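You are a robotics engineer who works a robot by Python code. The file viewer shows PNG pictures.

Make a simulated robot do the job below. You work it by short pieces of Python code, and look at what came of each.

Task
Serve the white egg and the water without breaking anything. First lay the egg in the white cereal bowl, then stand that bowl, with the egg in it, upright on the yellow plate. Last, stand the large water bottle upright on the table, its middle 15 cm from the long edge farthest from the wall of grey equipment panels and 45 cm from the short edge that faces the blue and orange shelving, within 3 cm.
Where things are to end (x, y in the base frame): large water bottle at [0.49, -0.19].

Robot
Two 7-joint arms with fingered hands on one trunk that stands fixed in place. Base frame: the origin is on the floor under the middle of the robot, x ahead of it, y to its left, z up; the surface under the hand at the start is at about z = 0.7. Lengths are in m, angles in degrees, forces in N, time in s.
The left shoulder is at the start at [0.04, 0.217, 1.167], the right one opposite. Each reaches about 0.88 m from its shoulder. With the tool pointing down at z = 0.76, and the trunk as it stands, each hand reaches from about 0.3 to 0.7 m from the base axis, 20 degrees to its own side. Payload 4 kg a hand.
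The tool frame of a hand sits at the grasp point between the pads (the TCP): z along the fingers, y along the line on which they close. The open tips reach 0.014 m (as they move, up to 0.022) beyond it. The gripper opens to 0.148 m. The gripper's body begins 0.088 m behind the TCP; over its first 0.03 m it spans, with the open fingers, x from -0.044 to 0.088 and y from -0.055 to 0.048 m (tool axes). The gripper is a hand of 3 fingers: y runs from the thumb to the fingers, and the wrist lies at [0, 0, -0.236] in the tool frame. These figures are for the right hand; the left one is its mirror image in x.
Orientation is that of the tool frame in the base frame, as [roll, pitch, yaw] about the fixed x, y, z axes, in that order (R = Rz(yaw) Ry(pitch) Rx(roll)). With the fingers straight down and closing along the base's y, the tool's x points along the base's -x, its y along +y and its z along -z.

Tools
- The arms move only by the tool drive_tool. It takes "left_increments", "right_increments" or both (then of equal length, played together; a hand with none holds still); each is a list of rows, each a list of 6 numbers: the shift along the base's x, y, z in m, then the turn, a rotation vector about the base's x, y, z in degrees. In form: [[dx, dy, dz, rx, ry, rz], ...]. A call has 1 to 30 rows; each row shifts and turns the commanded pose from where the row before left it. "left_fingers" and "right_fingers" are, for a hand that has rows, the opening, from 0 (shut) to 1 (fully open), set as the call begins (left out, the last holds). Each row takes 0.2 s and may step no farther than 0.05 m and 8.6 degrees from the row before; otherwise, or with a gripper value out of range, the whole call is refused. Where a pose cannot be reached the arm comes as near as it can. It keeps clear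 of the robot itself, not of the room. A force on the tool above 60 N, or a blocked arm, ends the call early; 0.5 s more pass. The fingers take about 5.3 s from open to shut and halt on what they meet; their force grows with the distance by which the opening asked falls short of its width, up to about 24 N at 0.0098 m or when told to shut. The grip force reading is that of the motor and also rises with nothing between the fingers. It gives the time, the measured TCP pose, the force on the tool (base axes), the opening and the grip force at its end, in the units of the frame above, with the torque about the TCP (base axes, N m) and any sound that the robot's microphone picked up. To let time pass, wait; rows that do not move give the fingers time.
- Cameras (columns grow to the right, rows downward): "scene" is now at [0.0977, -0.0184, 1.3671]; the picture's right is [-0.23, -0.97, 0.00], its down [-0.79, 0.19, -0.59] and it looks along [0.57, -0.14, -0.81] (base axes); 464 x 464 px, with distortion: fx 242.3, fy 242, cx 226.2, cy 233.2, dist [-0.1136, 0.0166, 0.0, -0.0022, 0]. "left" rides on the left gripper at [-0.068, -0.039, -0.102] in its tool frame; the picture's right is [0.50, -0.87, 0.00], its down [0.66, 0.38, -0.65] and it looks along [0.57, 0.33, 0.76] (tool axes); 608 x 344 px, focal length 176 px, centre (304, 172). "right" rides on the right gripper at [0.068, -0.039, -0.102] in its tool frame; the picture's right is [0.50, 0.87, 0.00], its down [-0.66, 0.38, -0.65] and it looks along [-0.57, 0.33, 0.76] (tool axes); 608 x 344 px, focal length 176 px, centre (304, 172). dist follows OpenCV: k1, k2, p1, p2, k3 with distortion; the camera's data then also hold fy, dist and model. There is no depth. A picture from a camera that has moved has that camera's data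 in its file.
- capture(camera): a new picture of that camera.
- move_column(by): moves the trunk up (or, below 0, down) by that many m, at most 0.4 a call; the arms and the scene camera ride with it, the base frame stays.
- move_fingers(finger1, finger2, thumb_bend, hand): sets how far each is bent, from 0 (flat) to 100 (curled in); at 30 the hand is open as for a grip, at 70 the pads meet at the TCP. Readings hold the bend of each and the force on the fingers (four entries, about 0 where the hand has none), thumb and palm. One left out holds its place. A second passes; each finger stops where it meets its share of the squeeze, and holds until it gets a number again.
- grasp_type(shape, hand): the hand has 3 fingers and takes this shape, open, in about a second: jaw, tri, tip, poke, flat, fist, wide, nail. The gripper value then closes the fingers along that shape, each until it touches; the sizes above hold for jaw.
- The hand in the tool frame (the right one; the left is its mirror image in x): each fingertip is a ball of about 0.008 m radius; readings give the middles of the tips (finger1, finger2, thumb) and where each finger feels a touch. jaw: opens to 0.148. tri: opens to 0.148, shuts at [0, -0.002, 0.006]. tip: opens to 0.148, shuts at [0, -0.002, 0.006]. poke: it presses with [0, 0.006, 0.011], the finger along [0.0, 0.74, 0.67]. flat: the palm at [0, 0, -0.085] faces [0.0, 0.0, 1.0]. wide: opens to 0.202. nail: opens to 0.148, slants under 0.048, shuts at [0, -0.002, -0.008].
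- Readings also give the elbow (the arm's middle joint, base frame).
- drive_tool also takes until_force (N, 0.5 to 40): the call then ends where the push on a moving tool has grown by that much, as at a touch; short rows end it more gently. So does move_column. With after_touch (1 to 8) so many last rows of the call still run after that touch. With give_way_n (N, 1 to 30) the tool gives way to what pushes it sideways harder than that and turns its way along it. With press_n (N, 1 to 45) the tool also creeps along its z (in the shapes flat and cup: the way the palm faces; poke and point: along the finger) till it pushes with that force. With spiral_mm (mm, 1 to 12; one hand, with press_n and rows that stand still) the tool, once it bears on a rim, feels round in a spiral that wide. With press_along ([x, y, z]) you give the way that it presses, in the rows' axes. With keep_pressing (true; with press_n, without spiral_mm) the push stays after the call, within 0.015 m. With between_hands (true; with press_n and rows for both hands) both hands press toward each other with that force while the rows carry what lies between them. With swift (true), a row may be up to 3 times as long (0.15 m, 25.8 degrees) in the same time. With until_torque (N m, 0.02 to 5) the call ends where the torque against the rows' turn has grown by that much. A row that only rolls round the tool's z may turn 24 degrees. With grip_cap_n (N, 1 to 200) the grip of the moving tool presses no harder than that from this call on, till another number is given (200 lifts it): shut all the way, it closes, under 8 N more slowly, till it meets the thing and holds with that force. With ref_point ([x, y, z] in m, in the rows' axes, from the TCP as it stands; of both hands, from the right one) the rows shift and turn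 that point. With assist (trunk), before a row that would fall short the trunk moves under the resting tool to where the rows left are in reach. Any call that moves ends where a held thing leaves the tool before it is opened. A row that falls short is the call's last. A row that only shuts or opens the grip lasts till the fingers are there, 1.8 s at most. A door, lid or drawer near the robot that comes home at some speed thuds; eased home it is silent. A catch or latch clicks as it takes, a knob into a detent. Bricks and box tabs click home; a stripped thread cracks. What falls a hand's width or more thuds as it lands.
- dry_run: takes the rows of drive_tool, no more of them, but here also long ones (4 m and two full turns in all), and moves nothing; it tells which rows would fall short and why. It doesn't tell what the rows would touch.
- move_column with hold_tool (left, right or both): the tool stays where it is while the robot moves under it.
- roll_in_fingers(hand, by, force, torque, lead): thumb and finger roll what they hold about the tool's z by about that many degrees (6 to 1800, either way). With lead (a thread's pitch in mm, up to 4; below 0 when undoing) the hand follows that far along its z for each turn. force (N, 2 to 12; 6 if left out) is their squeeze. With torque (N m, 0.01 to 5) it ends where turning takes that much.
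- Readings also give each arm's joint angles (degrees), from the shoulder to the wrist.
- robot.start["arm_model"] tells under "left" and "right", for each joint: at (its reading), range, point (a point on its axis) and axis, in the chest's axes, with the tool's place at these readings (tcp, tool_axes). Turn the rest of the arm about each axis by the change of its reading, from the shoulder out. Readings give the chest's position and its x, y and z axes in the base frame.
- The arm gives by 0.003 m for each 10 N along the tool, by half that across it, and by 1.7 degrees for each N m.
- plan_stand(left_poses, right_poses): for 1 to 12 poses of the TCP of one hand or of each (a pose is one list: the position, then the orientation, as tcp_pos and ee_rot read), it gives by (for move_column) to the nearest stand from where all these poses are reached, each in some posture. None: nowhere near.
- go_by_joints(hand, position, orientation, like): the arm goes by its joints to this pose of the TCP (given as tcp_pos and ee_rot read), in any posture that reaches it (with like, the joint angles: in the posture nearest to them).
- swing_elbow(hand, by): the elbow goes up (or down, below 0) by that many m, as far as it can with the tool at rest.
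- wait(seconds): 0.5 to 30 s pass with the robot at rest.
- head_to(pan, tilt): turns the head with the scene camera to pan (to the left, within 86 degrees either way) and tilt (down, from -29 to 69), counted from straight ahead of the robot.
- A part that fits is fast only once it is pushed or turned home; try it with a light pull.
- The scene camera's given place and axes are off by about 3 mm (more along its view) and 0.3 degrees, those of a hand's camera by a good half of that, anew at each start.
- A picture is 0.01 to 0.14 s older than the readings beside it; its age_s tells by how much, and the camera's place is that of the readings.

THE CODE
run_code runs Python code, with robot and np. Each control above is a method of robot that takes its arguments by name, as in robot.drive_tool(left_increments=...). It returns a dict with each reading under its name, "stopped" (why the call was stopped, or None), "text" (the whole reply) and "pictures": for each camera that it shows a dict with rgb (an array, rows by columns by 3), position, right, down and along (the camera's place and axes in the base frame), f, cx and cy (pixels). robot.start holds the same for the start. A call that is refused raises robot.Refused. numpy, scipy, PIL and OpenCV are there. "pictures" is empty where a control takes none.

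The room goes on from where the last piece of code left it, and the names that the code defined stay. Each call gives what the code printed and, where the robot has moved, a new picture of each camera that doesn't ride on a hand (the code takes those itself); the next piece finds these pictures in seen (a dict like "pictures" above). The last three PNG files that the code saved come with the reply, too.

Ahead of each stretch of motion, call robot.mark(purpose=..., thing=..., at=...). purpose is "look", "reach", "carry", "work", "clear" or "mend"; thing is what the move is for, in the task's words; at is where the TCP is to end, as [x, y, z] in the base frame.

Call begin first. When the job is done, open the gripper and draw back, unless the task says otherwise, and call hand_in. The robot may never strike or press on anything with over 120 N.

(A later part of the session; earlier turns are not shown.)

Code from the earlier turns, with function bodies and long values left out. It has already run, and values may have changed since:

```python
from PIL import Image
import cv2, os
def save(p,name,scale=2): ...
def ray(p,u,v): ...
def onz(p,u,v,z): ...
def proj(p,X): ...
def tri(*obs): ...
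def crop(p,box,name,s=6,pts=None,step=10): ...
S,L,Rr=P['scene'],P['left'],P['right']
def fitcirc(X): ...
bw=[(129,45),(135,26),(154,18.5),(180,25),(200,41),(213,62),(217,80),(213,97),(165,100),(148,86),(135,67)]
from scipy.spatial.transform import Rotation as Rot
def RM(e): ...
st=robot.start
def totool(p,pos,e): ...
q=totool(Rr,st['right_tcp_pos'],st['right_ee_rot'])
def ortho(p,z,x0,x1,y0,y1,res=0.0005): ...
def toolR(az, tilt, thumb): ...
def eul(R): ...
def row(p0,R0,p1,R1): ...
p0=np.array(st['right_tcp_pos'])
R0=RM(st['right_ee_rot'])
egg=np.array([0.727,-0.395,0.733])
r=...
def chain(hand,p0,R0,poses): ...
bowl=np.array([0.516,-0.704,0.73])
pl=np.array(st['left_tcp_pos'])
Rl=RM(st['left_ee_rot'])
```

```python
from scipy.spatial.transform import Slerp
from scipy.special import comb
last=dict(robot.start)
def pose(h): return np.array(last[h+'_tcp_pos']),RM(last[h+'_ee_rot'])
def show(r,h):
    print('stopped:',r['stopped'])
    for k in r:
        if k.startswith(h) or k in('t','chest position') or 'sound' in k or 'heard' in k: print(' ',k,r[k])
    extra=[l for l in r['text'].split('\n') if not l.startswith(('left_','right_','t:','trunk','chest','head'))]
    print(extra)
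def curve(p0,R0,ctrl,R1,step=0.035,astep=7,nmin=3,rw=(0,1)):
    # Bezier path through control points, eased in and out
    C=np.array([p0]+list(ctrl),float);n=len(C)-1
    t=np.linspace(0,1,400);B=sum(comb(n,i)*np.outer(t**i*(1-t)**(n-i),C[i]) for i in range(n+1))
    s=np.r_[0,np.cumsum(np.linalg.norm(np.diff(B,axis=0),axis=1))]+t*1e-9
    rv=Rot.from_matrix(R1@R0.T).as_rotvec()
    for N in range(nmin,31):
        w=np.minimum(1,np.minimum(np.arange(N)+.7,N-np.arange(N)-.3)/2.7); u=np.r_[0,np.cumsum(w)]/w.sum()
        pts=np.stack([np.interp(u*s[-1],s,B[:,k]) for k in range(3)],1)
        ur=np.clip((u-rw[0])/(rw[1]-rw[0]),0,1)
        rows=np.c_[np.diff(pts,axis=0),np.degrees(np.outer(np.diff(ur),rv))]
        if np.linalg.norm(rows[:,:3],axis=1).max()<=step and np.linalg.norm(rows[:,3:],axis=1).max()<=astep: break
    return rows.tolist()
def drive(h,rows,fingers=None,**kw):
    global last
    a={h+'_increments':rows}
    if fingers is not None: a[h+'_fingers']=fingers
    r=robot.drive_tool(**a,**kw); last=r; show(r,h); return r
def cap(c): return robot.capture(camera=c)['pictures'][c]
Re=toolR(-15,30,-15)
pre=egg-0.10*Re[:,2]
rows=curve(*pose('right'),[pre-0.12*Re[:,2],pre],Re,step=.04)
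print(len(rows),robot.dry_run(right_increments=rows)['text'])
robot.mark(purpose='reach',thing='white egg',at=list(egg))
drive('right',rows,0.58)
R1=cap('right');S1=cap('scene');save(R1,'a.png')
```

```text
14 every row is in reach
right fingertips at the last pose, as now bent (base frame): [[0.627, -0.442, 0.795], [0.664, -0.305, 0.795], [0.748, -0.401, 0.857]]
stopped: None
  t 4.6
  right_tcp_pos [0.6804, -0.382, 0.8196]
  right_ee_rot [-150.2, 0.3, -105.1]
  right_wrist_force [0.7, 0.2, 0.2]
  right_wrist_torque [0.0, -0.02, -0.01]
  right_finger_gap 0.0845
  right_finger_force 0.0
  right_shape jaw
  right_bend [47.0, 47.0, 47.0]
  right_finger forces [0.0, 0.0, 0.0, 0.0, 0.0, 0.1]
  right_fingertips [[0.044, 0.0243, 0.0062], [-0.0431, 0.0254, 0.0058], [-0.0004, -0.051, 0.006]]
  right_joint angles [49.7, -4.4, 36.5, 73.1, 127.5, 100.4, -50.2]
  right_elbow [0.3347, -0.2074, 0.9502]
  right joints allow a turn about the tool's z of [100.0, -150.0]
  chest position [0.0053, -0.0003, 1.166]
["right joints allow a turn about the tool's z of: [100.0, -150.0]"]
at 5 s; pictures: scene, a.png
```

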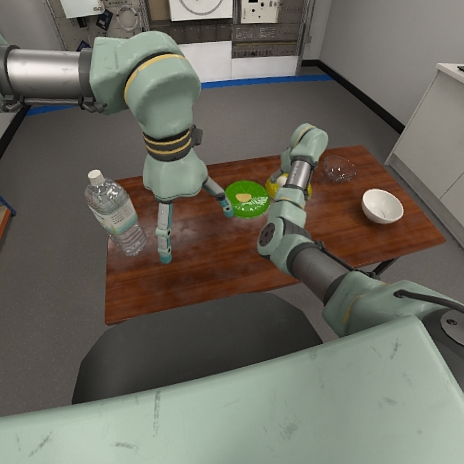

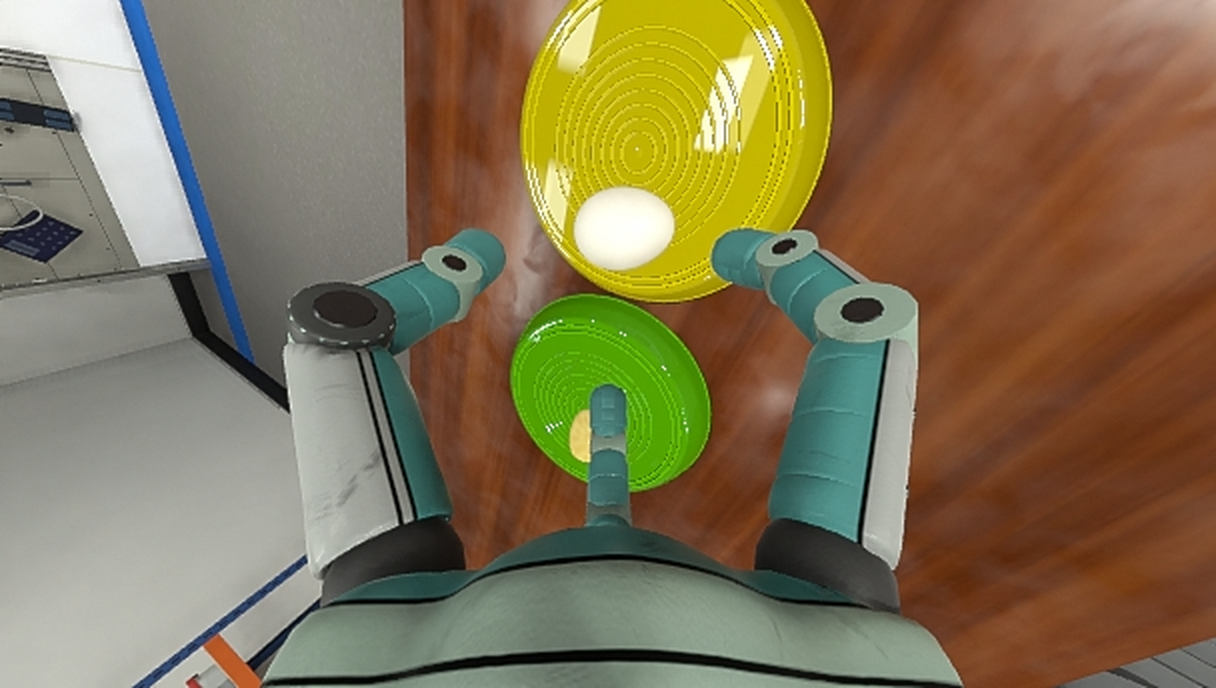

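```python
crop(R1,(245,0,430,165),'a.png',6)
crop(S1,(315,145,415,235),'b.png',10)
Image.fromarray(ortho(R1,.71,.58,.88,-.65,-.1)).save('c.png')
```

```text
at 5 s; pictures: a.png, b.png, c.png
```

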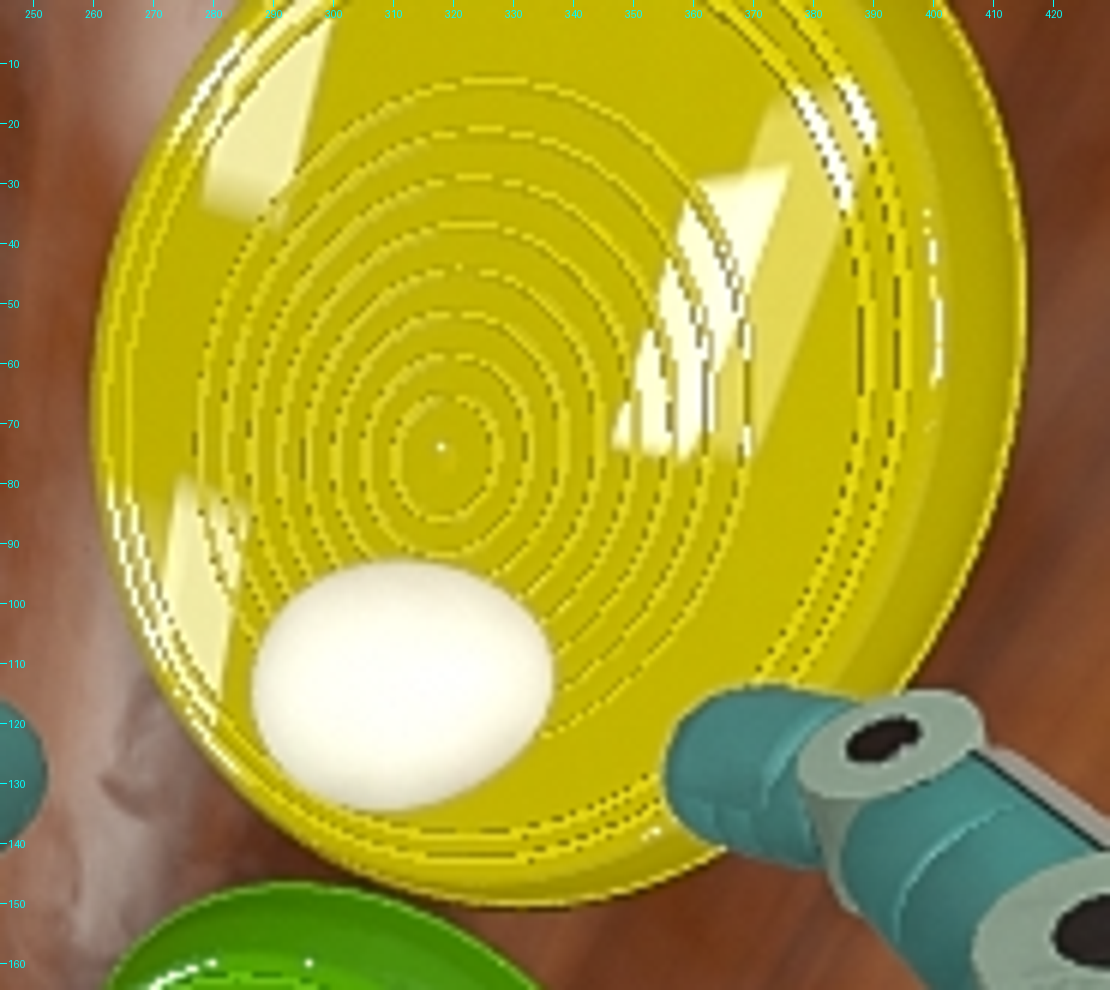

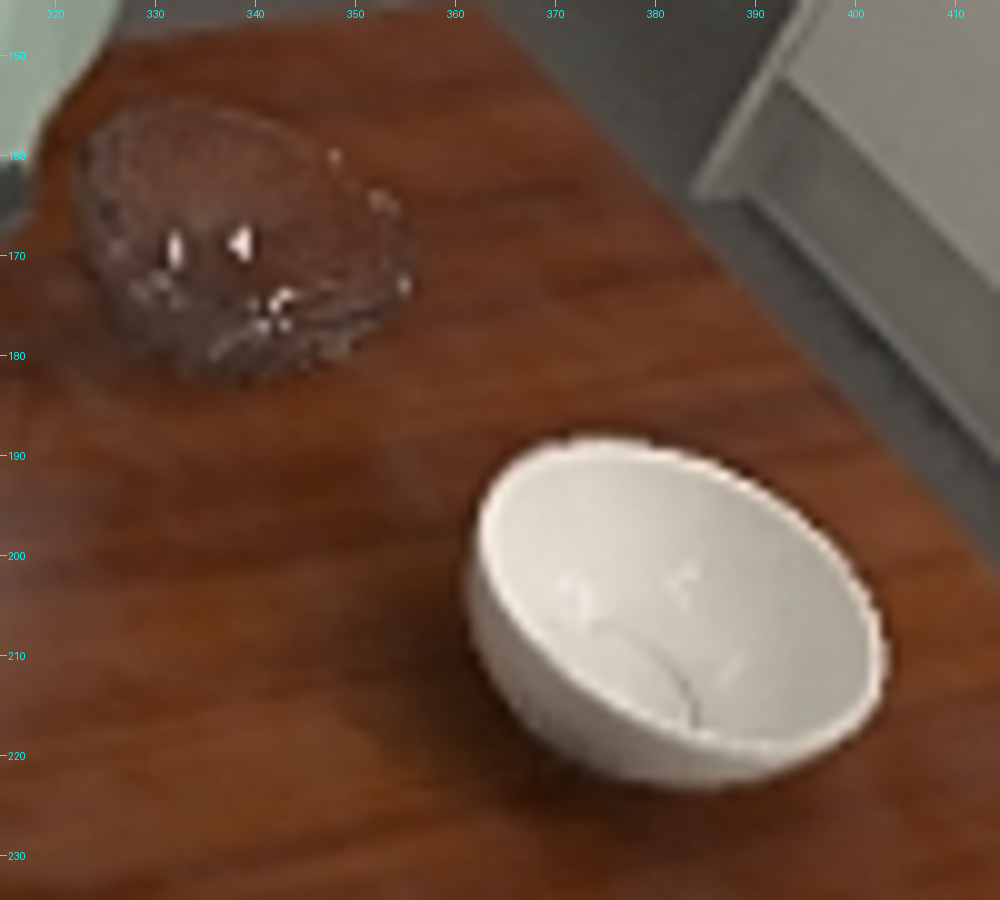

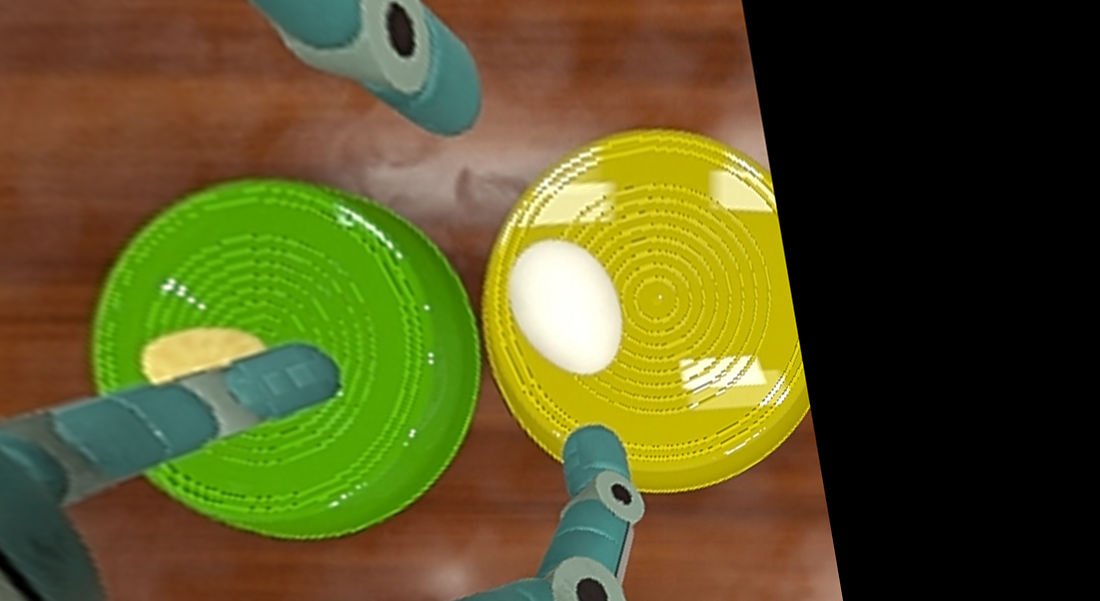

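```python
from scipy.optimize import least_squares
from scipy import ndimage as ndi
def contour(p,seed,fn,thr,box=45,s=4):
    u,v=seed; x0=max(0,u-box);y0=max(0,v-box)
    im=p['rgb'][y0:v+box,x0:u+box].astype(np.float32)
    g=cv2.resize(fn(im),None,fx=s,fy=s,interpolation=cv2.INTER_LINEAR)
    lab,_=ndi.label(ndi.binary_opening(g>thr,iterations=4)); m=(lab==lab[(v-y0)*s,(u-x0)*s]).astype(np.uint8)
    c=max(cv2.findContours(m,cv2.RETR_EXTERNAL,cv2.CHAIN_APPROX_NONE)[0],key=len)[:,0]
    c=(c+.5)/s-.5+[x0,y0]; return c[np.linspace(0,len(c)-1,40).astype(int)]
blue=lambda im:im[...,2]
cs=[(S,contour(S,(283,182),blue,80)),(Rr,contour(Rr,(278,183),blue,120)),(R1,contour(R1,(311,113),blue,110))]
def eggres(x,cs):
    c=x[:3];a,b,az,el=x[3:7]; ax=np.array([np.cos(az)*np.cos(el),np.sin(az)*np.cos(el),np.sin(el)])
    M=np.eye(3)/b+(1/a-1/b)*np.outer(ax,ax);out=[]
    for i,(p,C) in enumerate(cs):
        off=x[7+2*i:9+2*i]
        dist=np.linalg.norm(c-p['position'])
        for u,v in C:
            o,d=ray(p,u+off[0],v+off[1]);o=M@(o-c);d=M@d;d/=np.linalg.norm(d)
            out.append((np.linalg.norm(np.cross(o,d))-1)*b/dist*p['f']/.7)
        sig=np.hypot(.003/dist,.005)*p['f']*(1 if 'dist' in p else .6)
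        out+=list(off/sig)
    return np.array(out)
f=least_squares(eggres,[.727,-.395,.736,.028,.022,0.3,0]+[0]*6,args=(cs,));print(f.x.round(4),np.degrees(f.x[5:7]),f.cost)
# bowl rim
bs=[(362.2,197),(365,191.3),(374,188.2),(385,190.2),(395,196),(401,203.5),(403.3,210),(401,216.3),(392,220.2),(380,218),(370,211.5),(364,203.5)]
for z in [.75,.76,.765,.77,.78]: print(z,fitcirc([onz(S1,*q,z) for q in bs]),fitcirc([onz(Rr,*q,z) for q in bw]))
# plate
near1=[(403,0),(411,20),(415.5,47),(412,80),(397,112),(360,143.5),(333,151),(312,148)]
far1=[(283,0),(270,22),(262,47),(259.5,68),(262,92),(270,113),(283,131)]
nearS=[(265,185),(310.5,194),(303,202),(292,204.3),(280,202),(270,195)]
nearR=[(240.3,168),(246,156),(265,149),(285,155),(295.3,170)]
for z in [.695,.70,.705,.71,.715,.72,.725]:
    print(z,'ctr',onz(R1,318.7,75.5,z).round(4),'near',fitcirc([onz(R1,*q,z) for q in near1]),'far',fitcirc([onz(R1,*q,z) for q in far1]),fitcirc([onz(S,*q,z) for q in nearS])[:2],fitcirc([onz(Rr,*q,z) for q in nearR])[:2])
print('corners',tri((S1,361,144.5),(Rr,96,156.5)),onz(S1,446,240,.7))
```

```text
[ 0.7146 -0.3938  0.7437  0.028   0.0212  0.4686  0.1527  0.8573  1.1077
  0.9577  0.0044 -0.8835 -1.313 ] [26.84688443  8.7495318 ] 18.17320670692612
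0.75 (array([ 0.5309, -0.7148]), np.float64(0.0786), 0.0013) (array([ 0.5211, -0.7085]), np.float64(0.0786), 0.001)
0.76 (array([ 0.5239, -0.7035]), np.float64(0.0773), 0.0013) (array([ 0.5163, -0.7038]), np.float64(0.0766), 0.001)
0.765 (array([ 0.5204, -0.6979]), np.float64(0.0767), 0.0013) (array([ 0.5138, -0.7015]), np.float64(0.0756), 0.001)
0.77 (array([ 0.5169, -0.6922]), np.float64(0.076), 0.0013) (array([ 0.5114, -0.6992]), np.float64(0.0747), 0.0009)
0.78 (array([ 0.5099, -0.6809]), np.float64(0.0748), 0.0012) (array([ 0.5066, -0.6946]), np.float64(0.0727), 0.0009)
0.695 ctr [ 0.7364 -0.4278  0.695 ] near (array([ 0.7274, -0.4289]), np.float64(0.0942), 0.0004) far (array([ 0.7336, -0.4273]), np.float64(0.0938), 0.0003) (array([ 0.7362, -0.4286]), np.float64(0.0927)) (array([ 0.7284, -0.4337]), np.float64(0.0927))
0.7 ctr [ 0.7344 -0.4281  0.7   ] near (array([ 0.7256, -0.4291]), np.float64(0.0922), 0.0004) far (array([ 0.7316, -0.4276]), np.float64(0.0918), 0.0003) (array([ 0.7314, -0.4255]), np.float64(0.092)) (array([ 0.724 , -0.4347]), np.float64(0.0917))
0.705 ctr [ 0.7324 -0.4284  0.705 ] near (array([ 0.7239, -0.4294]), np.float64(0.0902), 0.0004) far (array([ 0.7297, -0.4279]), np.float64(0.0898), 0.0003) (array([ 0.7267, -0.4225]), np.float64(0.0913)) (array([ 0.7196, -0.4357]), np.float64(0.0906))
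0.71 ctr [ 0.7304 -0.4287  0.71  ] near (array([ 0.7221, -0.4297]), np.float64(0.0881), 0.0004) far (array([ 0.7278, -0.4282]), np.float64(0.0878), 0.0003) (array([ 0.7219, -0.4194]), np.float64(0.0906)) (array([ 0.7152, -0.4367]), np.float64(0.0896))
0.715 ctr [ 0.7284 -0.429   0.715 ] near (array([ 0.7203, -0.4299]), np.float64(0.0861), 0.0004) far (array([ 0.7259, -0.4285]), np.float64(0.0858), 0.0003) (array([ 0.7172, -0.4164]), np.float64(0.09)) (array([ 0.7108, -0.4377]), np.float64(0.0886))
0.72 ctr [ 0.7264 -0.4293  0.72  ] near (array([ 0.7185, -0.4302]), np.float64(0.0841), 0.0004) far (array([ 0.7239, -0.4288]), np.float64(0.0837), 0.0003) (array([ 0.7124, -0.4133]), np.float64(0.0893)) (array([ 0.7064, -0.4387]), np.float64(0.0876))
0.725 ctr [ 0.7245 -0.4296  0.725 ] near (array([ 0.7167, -0.4305]), np.float64(0.0821), 0.0004) far (array([ 0.722 , -0.4291]), np.float64(0.0817), 0.0003) (array([ 0.7077, -0.4103]), np.float64(0.0886)) (array([ 0.702 , -0.4397]), np.float64(0.0866))
corners (array([ 0.9855, -0.9609,  0.6655]), [0.0022, 0.0022]) [ 0.34753801 -0.91942052  0.7       ]
at 5 s; pictures: none, as the robot has not moved
```

```python
def fix(p):
    if 'dist' not in p and p['cx']==304: p['cx']=303.5;p['cy']=171.5
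    return p
for p in (Rr,L,R1): fix(p)
def cap(c): return fix(robot.capture(camera=c)['pictures'][c])
f=least_squares(eggres,[.727,-.395,.736,.028,.022,0.3,0]+[0]*6,args=(cs,));print(f.x.round(4),np.degrees(f.x[5:7]),f.cost)
q=totool(R1,last['right_tcp_pos'],last['right_ee_rot'])
tp=proj(q,last['right_fingertips']);print(tp)
for xo,uv in [(.01,(172,154.5)),(.009,(226,131.5))]:
    o,d=ray(q,*uv); print(xo,(o+d*(xo-o[0])/d[0]).round(4))
def ballpts(q,c,r):
    c=np.array(c);d=c-q['position'];d/=np.linalg.norm(d);a=np.cross(d,[0,0,1.]);a/=np.linalg.norm(a);b=np.cross(d,a)
    return proj(q,[c+r*(np.cos(t)*a+np.sin(t)*b) for t in np.linspace(0,6.28,24)])
crop(R1,(130,80,480,280),'a.png',4,np.vstack([ballpts(q,c,.008) for c in last['right_fingertips']]+[cs[2][1]]))
for n,p,u,v in [('far',R1,202,20),('far',R1,203.5,120),('far',R1,203.5,190),('near',R1,600,322),('near',R1,530,341)]:
    print(n,onz(p,u,v,.70).round(3),onz(p,u,v,.69).round(3))
```

```text
[ 0.7137 -0.3932  0.7449  0.0278  0.0211  0.4709  0.1571  0.8637  1.0445
  0.7183 -0.3092 -1.2799 -0.8142] [26.98047772  9.00357664] 17.97787258700333
[[367.30999574 119.88003639]
 [303.16603859 196.88759294]
 [235.03916652 121.47591974]]
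0.01 [ 0.01   -0.0602 -0.051 ]
0.009 [ 0.009  -0.0499 -0.0221]
far [ 0.932 -0.442  0.7  ] [ 0.944 -0.442  0.69 ]
far [ 0.932 -0.29   0.7  ] [ 0.945 -0.284  0.69 ]
far [ 0.937 -0.109  0.7  ] [ 0.95  -0.094  0.69 ]
near [ 0.347 -0.304  0.7  ] [ 0.334 -0.298  0.69 ]
near [ 0.349 -0.23   0.7  ] [ 0.337 -0.221  0.69 ]
at 5 s; pictures: a.png
```

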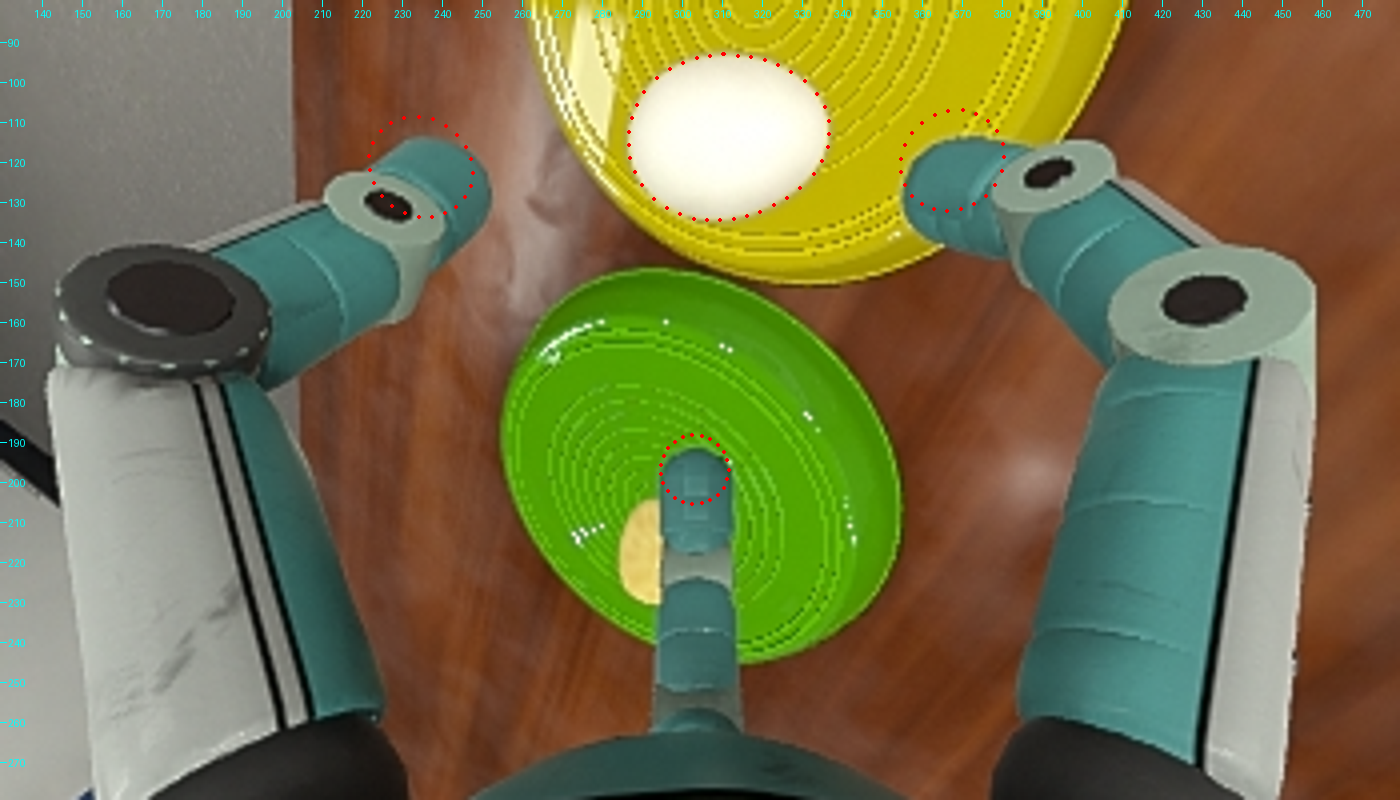

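```python
egg=np.array([0.716,-0.395,0.744])
Re=toolR(-8,26,-6)
p1=egg-0.03*Re[:,2]
rows=curve(*pose('right'),[p1],Re,step=.02)
print(chain('right',*pose('right'),[(p1,Re),(egg+[0,0,-.003],Re)]))
robot.mark(purpose='reach',thing='white egg',at=list(egg))
drive('right',rows,0.49)
R2=cap('right');save(R2,'a.png')
```

```text
every row is in reach
right fingertips at the last pose, as now bent (base frame): [[0.688, -0.437, 0.727], [0.697, -0.349, 0.725], [0.761, -0.399, 0.759]]
stopped: None
  t 6.0
  right_tcp_pos [0.701, -0.3932, 0.7712]
  right_ee_rot [-153.7, -1.0, -95.9]
  right_wrist_force [-0.2, 0.1, -0.2]
  right_wrist_torque [-0.04, -0.02, -0.01]
  right_finger_gap 0.073
  right_finger_force 0.0
  right_shape jaw
  right_bend [50.0, 51.0, 50.0]
  right_finger forces [0.1, 0.1, 0.0, 0.0, 0.1, 0.0]
  right_fingertips [[0.0379, 0.0224, 0.0053], [-0.0375, 0.0223, 0.005], [-0.0004, -0.0446, 0.0058]]
  right_joint angles [53.3, 1.6, 38.4, 53.8, 135.0, 89.4, -52.7]
  right_elbow [0.3467, -0.2449, 0.9679]
  right joints allow a turn about the tool's z of [240.0, -140.0]
  chest position [0.0054, -0.0006, 1.166]
["right joints allow a turn about the tool's z of: [240.0, -140.0]"]
at 6 s; pictures: scene, a.png
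```

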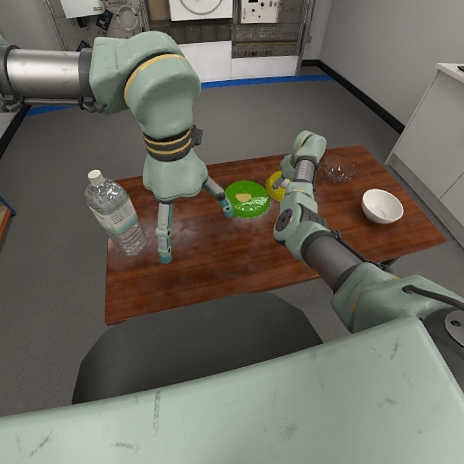

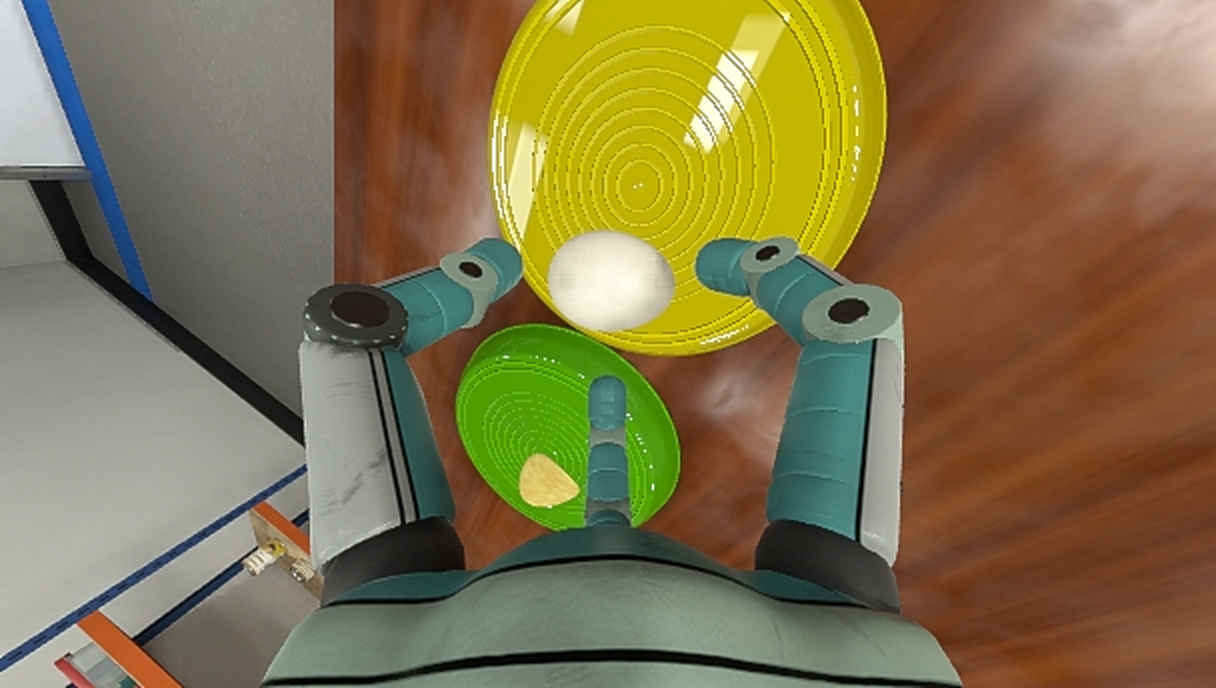

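```python
cs4=cs+[(R2,contour(R2,(305,140),blue,90))]
f=least_squares(eggres,[.727,-.395,.736,.028,.022,0.3,0]+[0]*8,args=(cs4,));print(f.x.round(4),np.degrees(f.x[5:7]),f.cost)
f=least_squares(eggres,[.727,-.395,.736,.028,.022,0.3,0]+[0]*4,args=(cs4[2:],));print(f.x.round(4),np.degrees(f.x[5:7]),f.cost)
crop(R2,(235,0,455,190),'a.png',5,cs4[3][1])
print(tri((R1,318.7,75.5),(R2,318.7,93)))
```

```text
[ 0.7137 -0.3929  0.7439  0.0276  0.0213  0.4611  0.1536  0.7259  1.2458
  0.8276 -0.4797 -1.0337 -0.6791 -0.3055 -0.3823] [26.42153819  8.8032851 ] 25.39309473394759
[ 0.7137 -0.3917  0.7409  0.0281  0.0218  0.4567  0.143  -0.2679  0.0502
  0.3985 -0.17  ] [26.167027    8.19466039] 10.149470489143633
(array([ 0.7255, -0.4286,  0.7218]), [0.0007, 0.0007])
at 6 s; pictures: a.png
```

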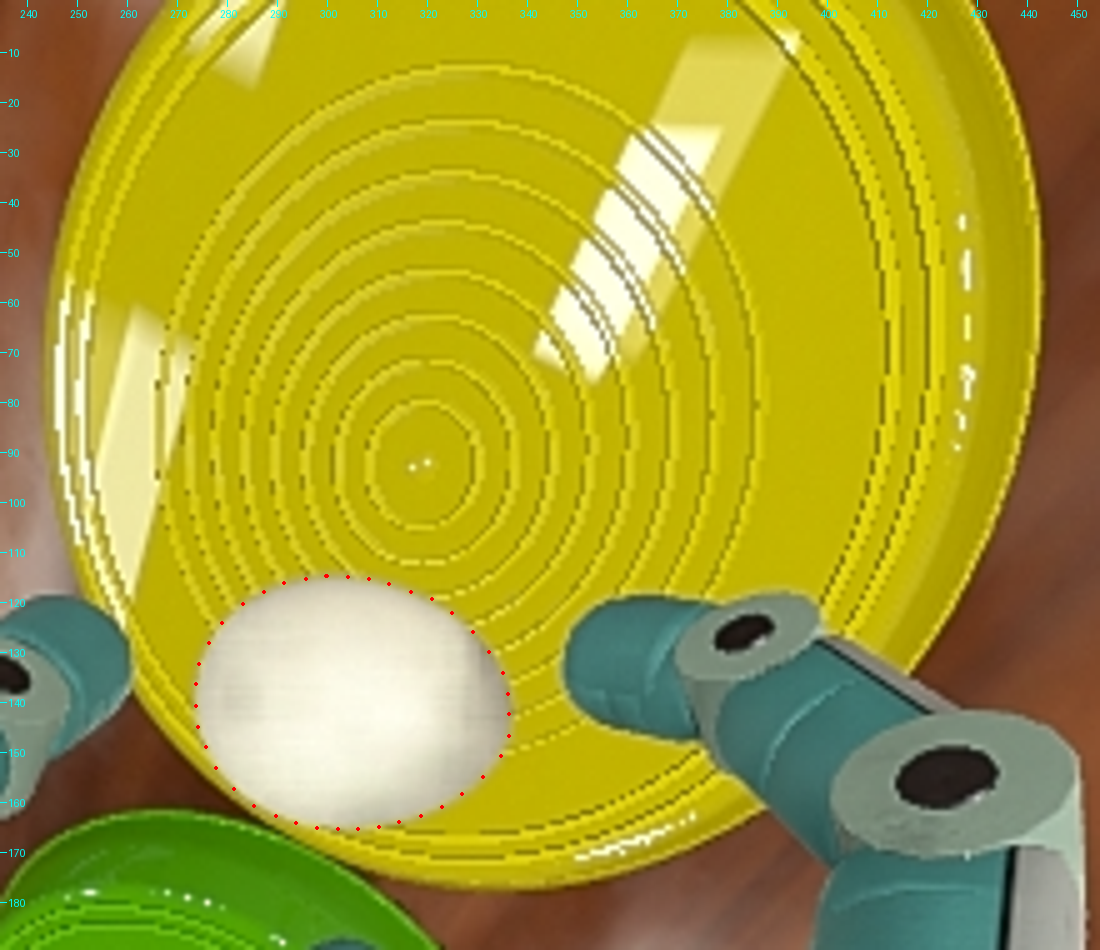

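```python
g=np.array([0.7155,-0.3945,0.742])
robot.mark(purpose='reach',thing='white egg',at=list(g))
drive('right',curve(*pose('right'),[g],Re,step=.012),until_force=3)
R3=cap('right');save(R3,'a.png')
```

```text
stopped: stopped in row 4 (right hand): the force on the tool changed by as much as was asked; the commanded pose now lies on the row's line, as far along as the tool got
  t 8.0
  right_tcp_pos [0.7122, -0.3947, 0.7499]
  right_ee_rot [-154.3, -0.9, -96.5]
  right_wrist_force [-0.6, 0.0, 2.0]
  right_wrist_torque [-0.06, 0.05, 0.03]
  right_finger_gap 0.0727
  right_finger_force 0.1
  right_shape jaw
  right_bend [51.0, 50.0, 50.0]
  right_finger forces [1.4, 0.1, 0.0, 0.1, 0.0, 0.0]
  right_fingertips [[0.0386, 0.021, 0.0062], [-0.039, 0.0219, 0.0063], [-0.0004, -0.0446, 0.0058]]
  right_touch [[0.0359, 0.0262, 0.0151], None, None]
  right_joint angles [56.2, 3.7, 40.0, 42.2, 136.3, 79.8, -46.8]
  right_elbow [0.3548, -0.2575, 0.9815]
  right joints allow a turn about the tool's z of [230.0, -140.0]
  chest position [0.0055, -0.0006, 1.1659]
["right joints allow a turn about the tool's z of: [230.0, -140.0]", "stopped in row 4 (right hand): the force on the tool changed by as much as was asked; the commanded pose now lies on the row's line, as far along as the tool got"]
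at 8 s; pictures: scene, a.png
```

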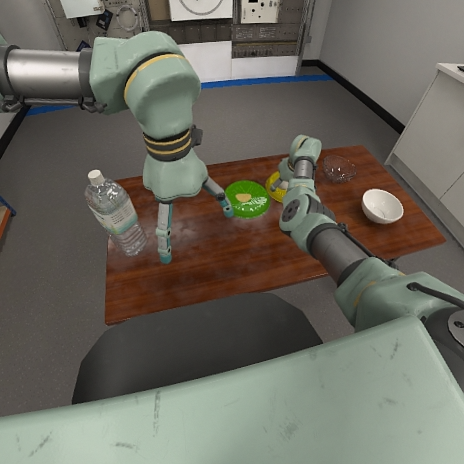

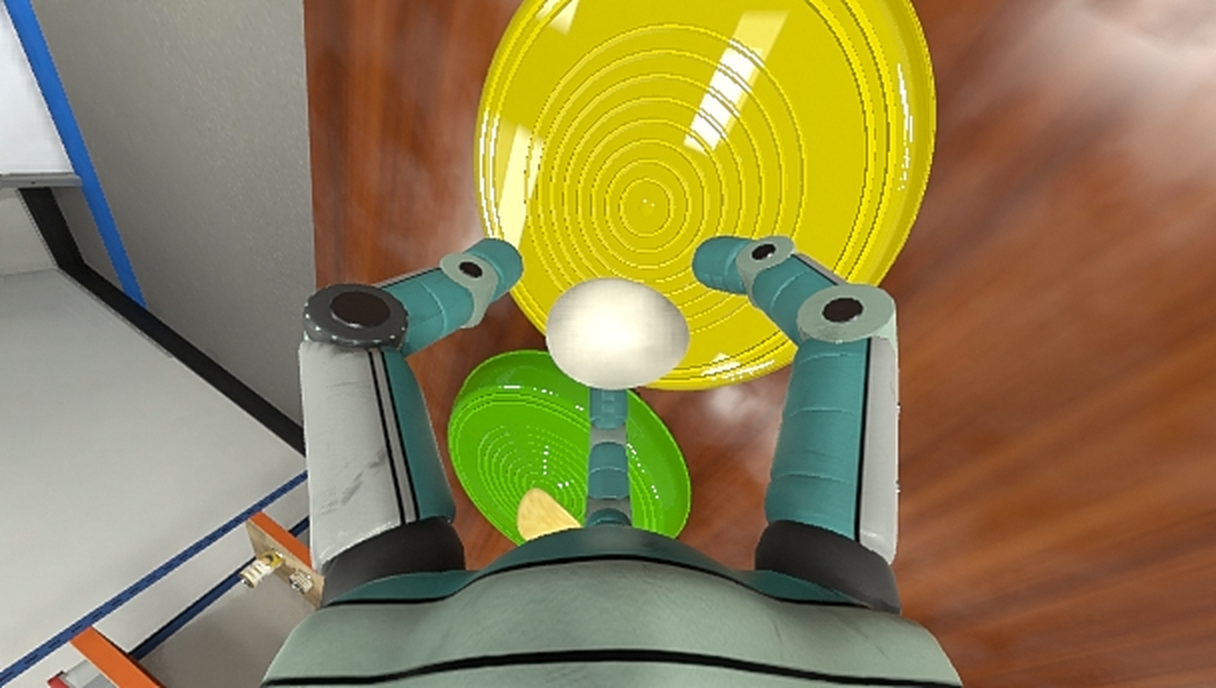

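```python
cs5=cs4+[(R3,contour(R3,(308,166),lambda im:np.minimum(im[...,2],im[...,0]),85))]
p,R=pose('right')
print('touch',p+R@np.array(last['right_touch'][0]),[ (p+R@np.array(t)).round(4) for t in last['right_fingertips']])
for c_ in (cs5,cs5[2:]):
    f=least_squares(eggres,[.727,-.395,.736,.028,.022,0.3,0]+[0]*2*len(c_),args=(c_,));print(f.x.round(4),np.degrees(f.x[5:7]),f.cost, R.T@(f.x[:3]-p))
print(tri((R1,318.7,75.5),(R2,318.7,93),(R3,323.7,103.5)))
for t in [22,23,24]:
    print(t,chain('right',p,R,[(p+[.001,0,-.003],toolR(-8,t,-6))]))
```

```text
touch [ 0.69114181 -0.42882325  0.72549884] [array([ 0.6917, -0.4314,  0.7358]), array([ 0.6997, -0.3543,  0.7341]), array([ 0.7547, -0.3989,  0.764 ])]
[ 0.7117 -0.3921  0.7452  0.0274  0.0212  0.4594  0.1535  0.7828  1.379
  1.2754 -0.497  -0.1138  0.93    0.7033  2.1273 -2.0048 -6.2464] [26.32057387  8.79669769] 41.12764929875591 [-0.00264449  0.00279113  0.00388196]
[ 0.711  -0.3916  0.7447  0.0274  0.0213  0.4553  0.1536  0.4268  1.4539
  1.2884  2.75   -1.3337 -5.6189] [26.08958337  8.80345773] 24.617851056777077 [-0.00298228  0.00358352  0.00401312]
(array([ 0.7238, -0.4294,  0.7253]), [0.0002, 0.0014, 0.0013])
22 every row is in reach
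right fingertips at the last pose, as now bent (base frame): [[0.691, -0.43, 0.734], [0.698, -0.354, 0.732], [0.754, -0.398, 0.758]]
23 every row is in reach
right fingertips at the last pose, as now bent (base frame): [[0.691, -0.43, 0.733], [0.698, -0.354, 0.732], [0.754, -0.398, 0.758]]
24 every row is in reach
right fingertips at the last pose, as now bent (base frame): [[0.691, -0.43, 0.733], [0.698, -0.354, 0.731], [0.754, -0.398, 0.759]]
at 9 s; pictures: scene
```

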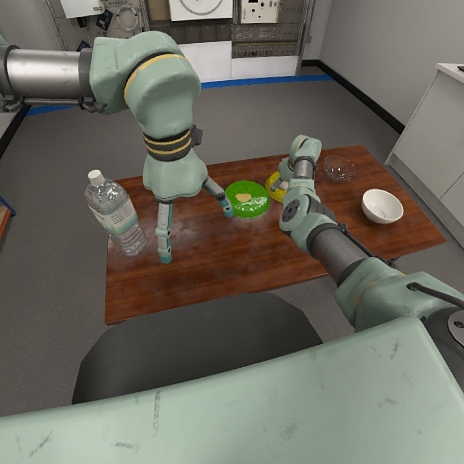

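```python
R4=cap('right')
c4=contour(R4,(308,166),lambda im:np.minimum(im[...,2],im[...,0]),85)
print(c4.mean(0),cs5[4][1].mean(0),R4['position'],R3['position'],R4['along'],R3['along'])
crop(R4,(225,0,475,230),'a.png',5,cs5[4][1])
def eggone(p_,c):
    f=least_squares(lambda x:eggres(np.r_[x[:3],.0275,.0213,x[3],.15,0,0],[(p_,c)]),[.714,-.39,.745,.45]);return f.x.round(4)
for p_,c in cs5[2:]+[(R4,c4)]: e=eggone(p_,c);print(e,R.T@(e[:3]-p))
```

```text
[307.38125 172.3375 ] [307.25    166.03125] [ 0.6951 -0.4589  0.86  ] [ 0.6952 -0.4588  0.8601] [ 0.0947  0.5477 -0.8313] [ 0.0947  0.5474 -0.8315]
[ 0.7121 -0.3928  0.7445  0.4584] [-0.00196105  0.00261203  0.0047023 ]
[ 0.7133 -0.3928  0.744   0.4537] [-0.00210473  0.00175356  0.0056679 ]
[ 0.708  -0.3887  0.7455  0.4608] [-0.00555441  0.00624272  0.00178239]
[ 0.7054 -0.3831  0.7438  0.4615] [-0.01085014  0.00984292  0.00184427]
at 9 s; pictures: a.png
```

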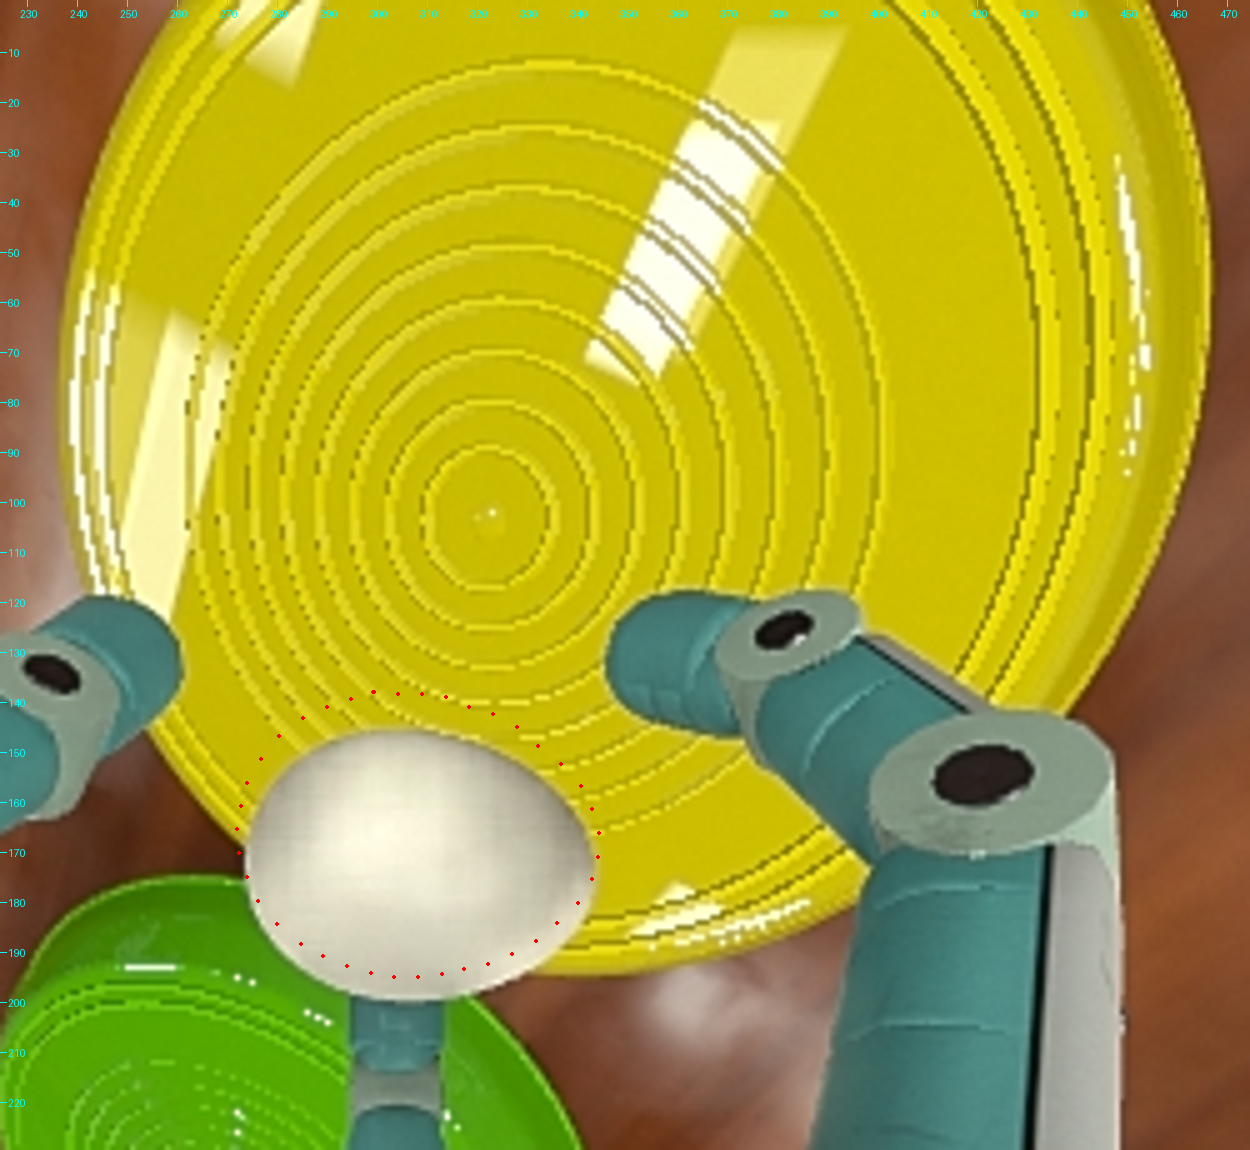

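```python
R4=cap('right')
wh=lambda im:np.minimum(im[...,2],im[...,0])
e=eggone(R4,contour(R4,(308,168),wh,85));p,R=pose('right');et=R.T@(e[:3]-p);print(e,et)
if np.hypot(*et[:2])<.018:
    sh=np.r_[(e[:2]-[.711,-.392])*.4,-.003]
    robot.mark(purpose='reach',thing='white egg',at=list(p+sh))
    rows=[[0]*6]+curve(p,R,[p+sh],toolR(-8,23,-6),nmin=5)+[[0]*6]*4
    drive('right',rows,0.0,grip_cap_n=5)
R5=cap('right');save(R5,'a.png')
e=eggone(R5,contour(R5,(306,165),wh,85));p,R=pose('right');print(e,R.T@(e[:3]-p))
```

```text
[ 0.7054 -0.3831  0.7437  0.4596] [-0.01085171  0.00988628  0.00193437]
stopped: None
  t 12.2
  right_tcp_pos [0.7095, -0.3931, 0.7474]
  right_ee_rot [-156.9, -0.7, -95.8]
  right_wrist_force [0.5, -0.7, 3.3]
  right_mean force [0.91, -0.08, 2.74]
  right_wrist_torque [0.0, -0.05, -0.04]
  right_finger_gap 0.0411
  right_finger_force 5.0
  right_shape jaw
  right_bend [59.0, 59.0, 59.0]
  right_finger forces [4.2, 4.6, 0.1, 0.1, 4.8, 0.0]
  right_fingertips [[0.0256, 0.0126, 0.0067], [-0.0262, 0.014, 0.0057], [0.0007, -0.0281, 0.0053]]
  right_touch [[0.0194, 0.0116, 0.0043], [-0.0215, 0.011, 0.0044], [-0.0005, -0.022, 0.0047]]
  right_joint angles [57.8, 4.7, 39.5, 38.2, 134.9, 80.8, -46.1]
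  right_elbow [0.3587, -0.264, 0.9935]
  right joints allow a turn about the tool's z of [220.0, -140.0]
  chest position [0.0051, -0.0004, 1.166]
["right joints allow a turn about the tool's z of: [220.0, -140.0]"]
[ 0.7074 -0.3856  0.7403  0.4977] [-0.00733559  0.00536953  0.00533173]
at 12 s; pictures: scene, a.png
```

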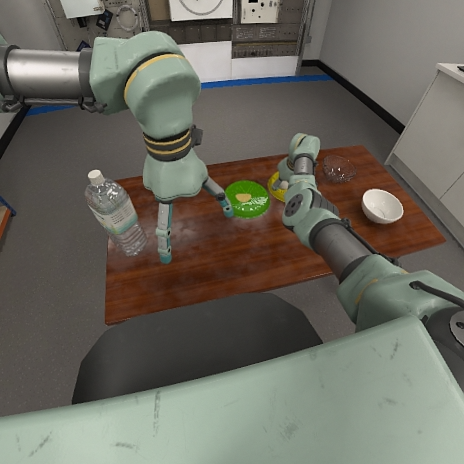

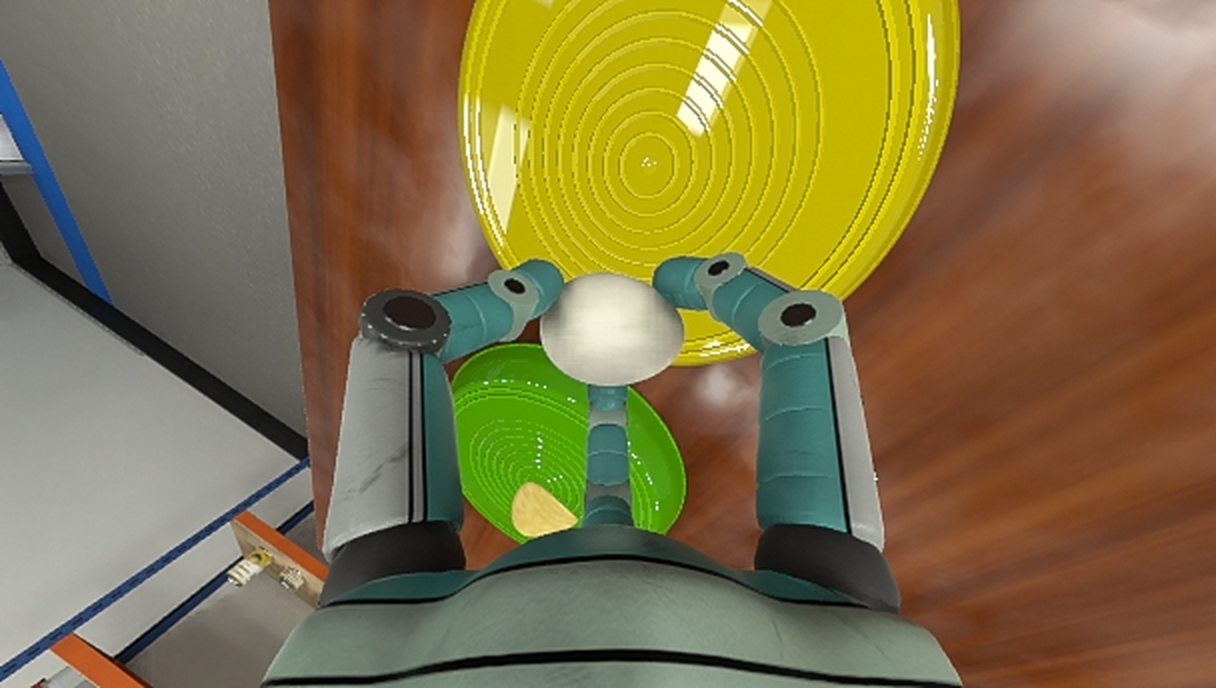

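```python
ring=[(171.5,56),(174,48),(183,44.5),(195,49),(204,59),(175,68),(181,75),(190,80)]
for z in [.70,.705,.71,.715,.72]: print(z,fitcirc([onz(Rr,*q,z) for q in ring]))
for z in [.755,.76,.765]: print(z,fitcirc([onz(S1,*q,z) for q in bs]),fitcirc([onz(Rr,*q,z) for q in bw]))
robot.mark(purpose='carry',thing='white egg',at=[0.518,-0.702,0.735])
drive('right',[[0,0,.003,0,0,0],[0,0,.006,0,0,0],[-.001,0,.008,0,0,0]])
R5=cap('right');save(R5,'a.png')
```

```text
0.7 (array([ 0.5186, -0.7054]), np.float64(0.0358), 0.0007)
0.705 (array([ 0.5164, -0.7034]), np.float64(0.0354), 0.0007)
0.71 (array([ 0.5143, -0.7014]), np.float64(0.035), 0.0007)
0.715 (array([ 0.5122, -0.6994]), np.float64(0.0346), 0.0007)
0.72 (array([ 0.5101, -0.6973]), np.float64(0.0342), 0.0006)
0.755 (array([ 0.5274, -0.7092]), np.float64(0.078), 0.0013) (array([ 0.5191, -0.7052]), np.float64(0.0778), 0.0009)
0.76 (array([ 0.5239, -0.7035]), np.float64(0.0773), 0.0013) (array([ 0.5167, -0.7029]), np.float64(0.0768), 0.0009)
0.765 (array([ 0.5204, -0.6979]), np.float64(0.0767), 0.0013) (array([ 0.5143, -0.7006]), np.float64(0.0758), 0.0009)
stopped: None
  t 14.0
  right_tcp_pos [0.7087, -0.3908, 0.7634]
  right_ee_rot [-157.0, -0.7, -95.9]
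  right_wrist_force [0.3, 0.0, -1.0]
  right_wrist_torque [-0.01, 0.01, 0.03]
  right_finger_gap 0.0408
  right_finger_force 4.9
  right_shape jaw
  right_bend [60.0, 58.0, 59.0]
  right_finger forces [3.3, 4.3, 0.1, 0.0, 3.5, 0.0]
  right_fingertips [[0.0244, 0.0122, 0.0063], [-0.0252, 0.0155, 0.0054], [0.0003, -0.028, 0.005]]
  right_touch [[0.0174, 0.0114, 0.0031], [-0.0213, 0.0109, 0.0051], [-0.0005, -0.0221, 0.0049]]
  right_joint angles [57.5, 3.8, 38.7, 42.9, 133.5, 85.8, -48.5]
  right_elbow [0.3623, -0.257, 0.9894]
  right joints allow a turn about the tool's z of [230.0, -140.0]
  chest position [0.0056, -0.0006, 1.1659]
["right joints allow a turn about the tool's z of: [230.0, -140.0]"]
at 14 s; pictures: scene, a.png
```

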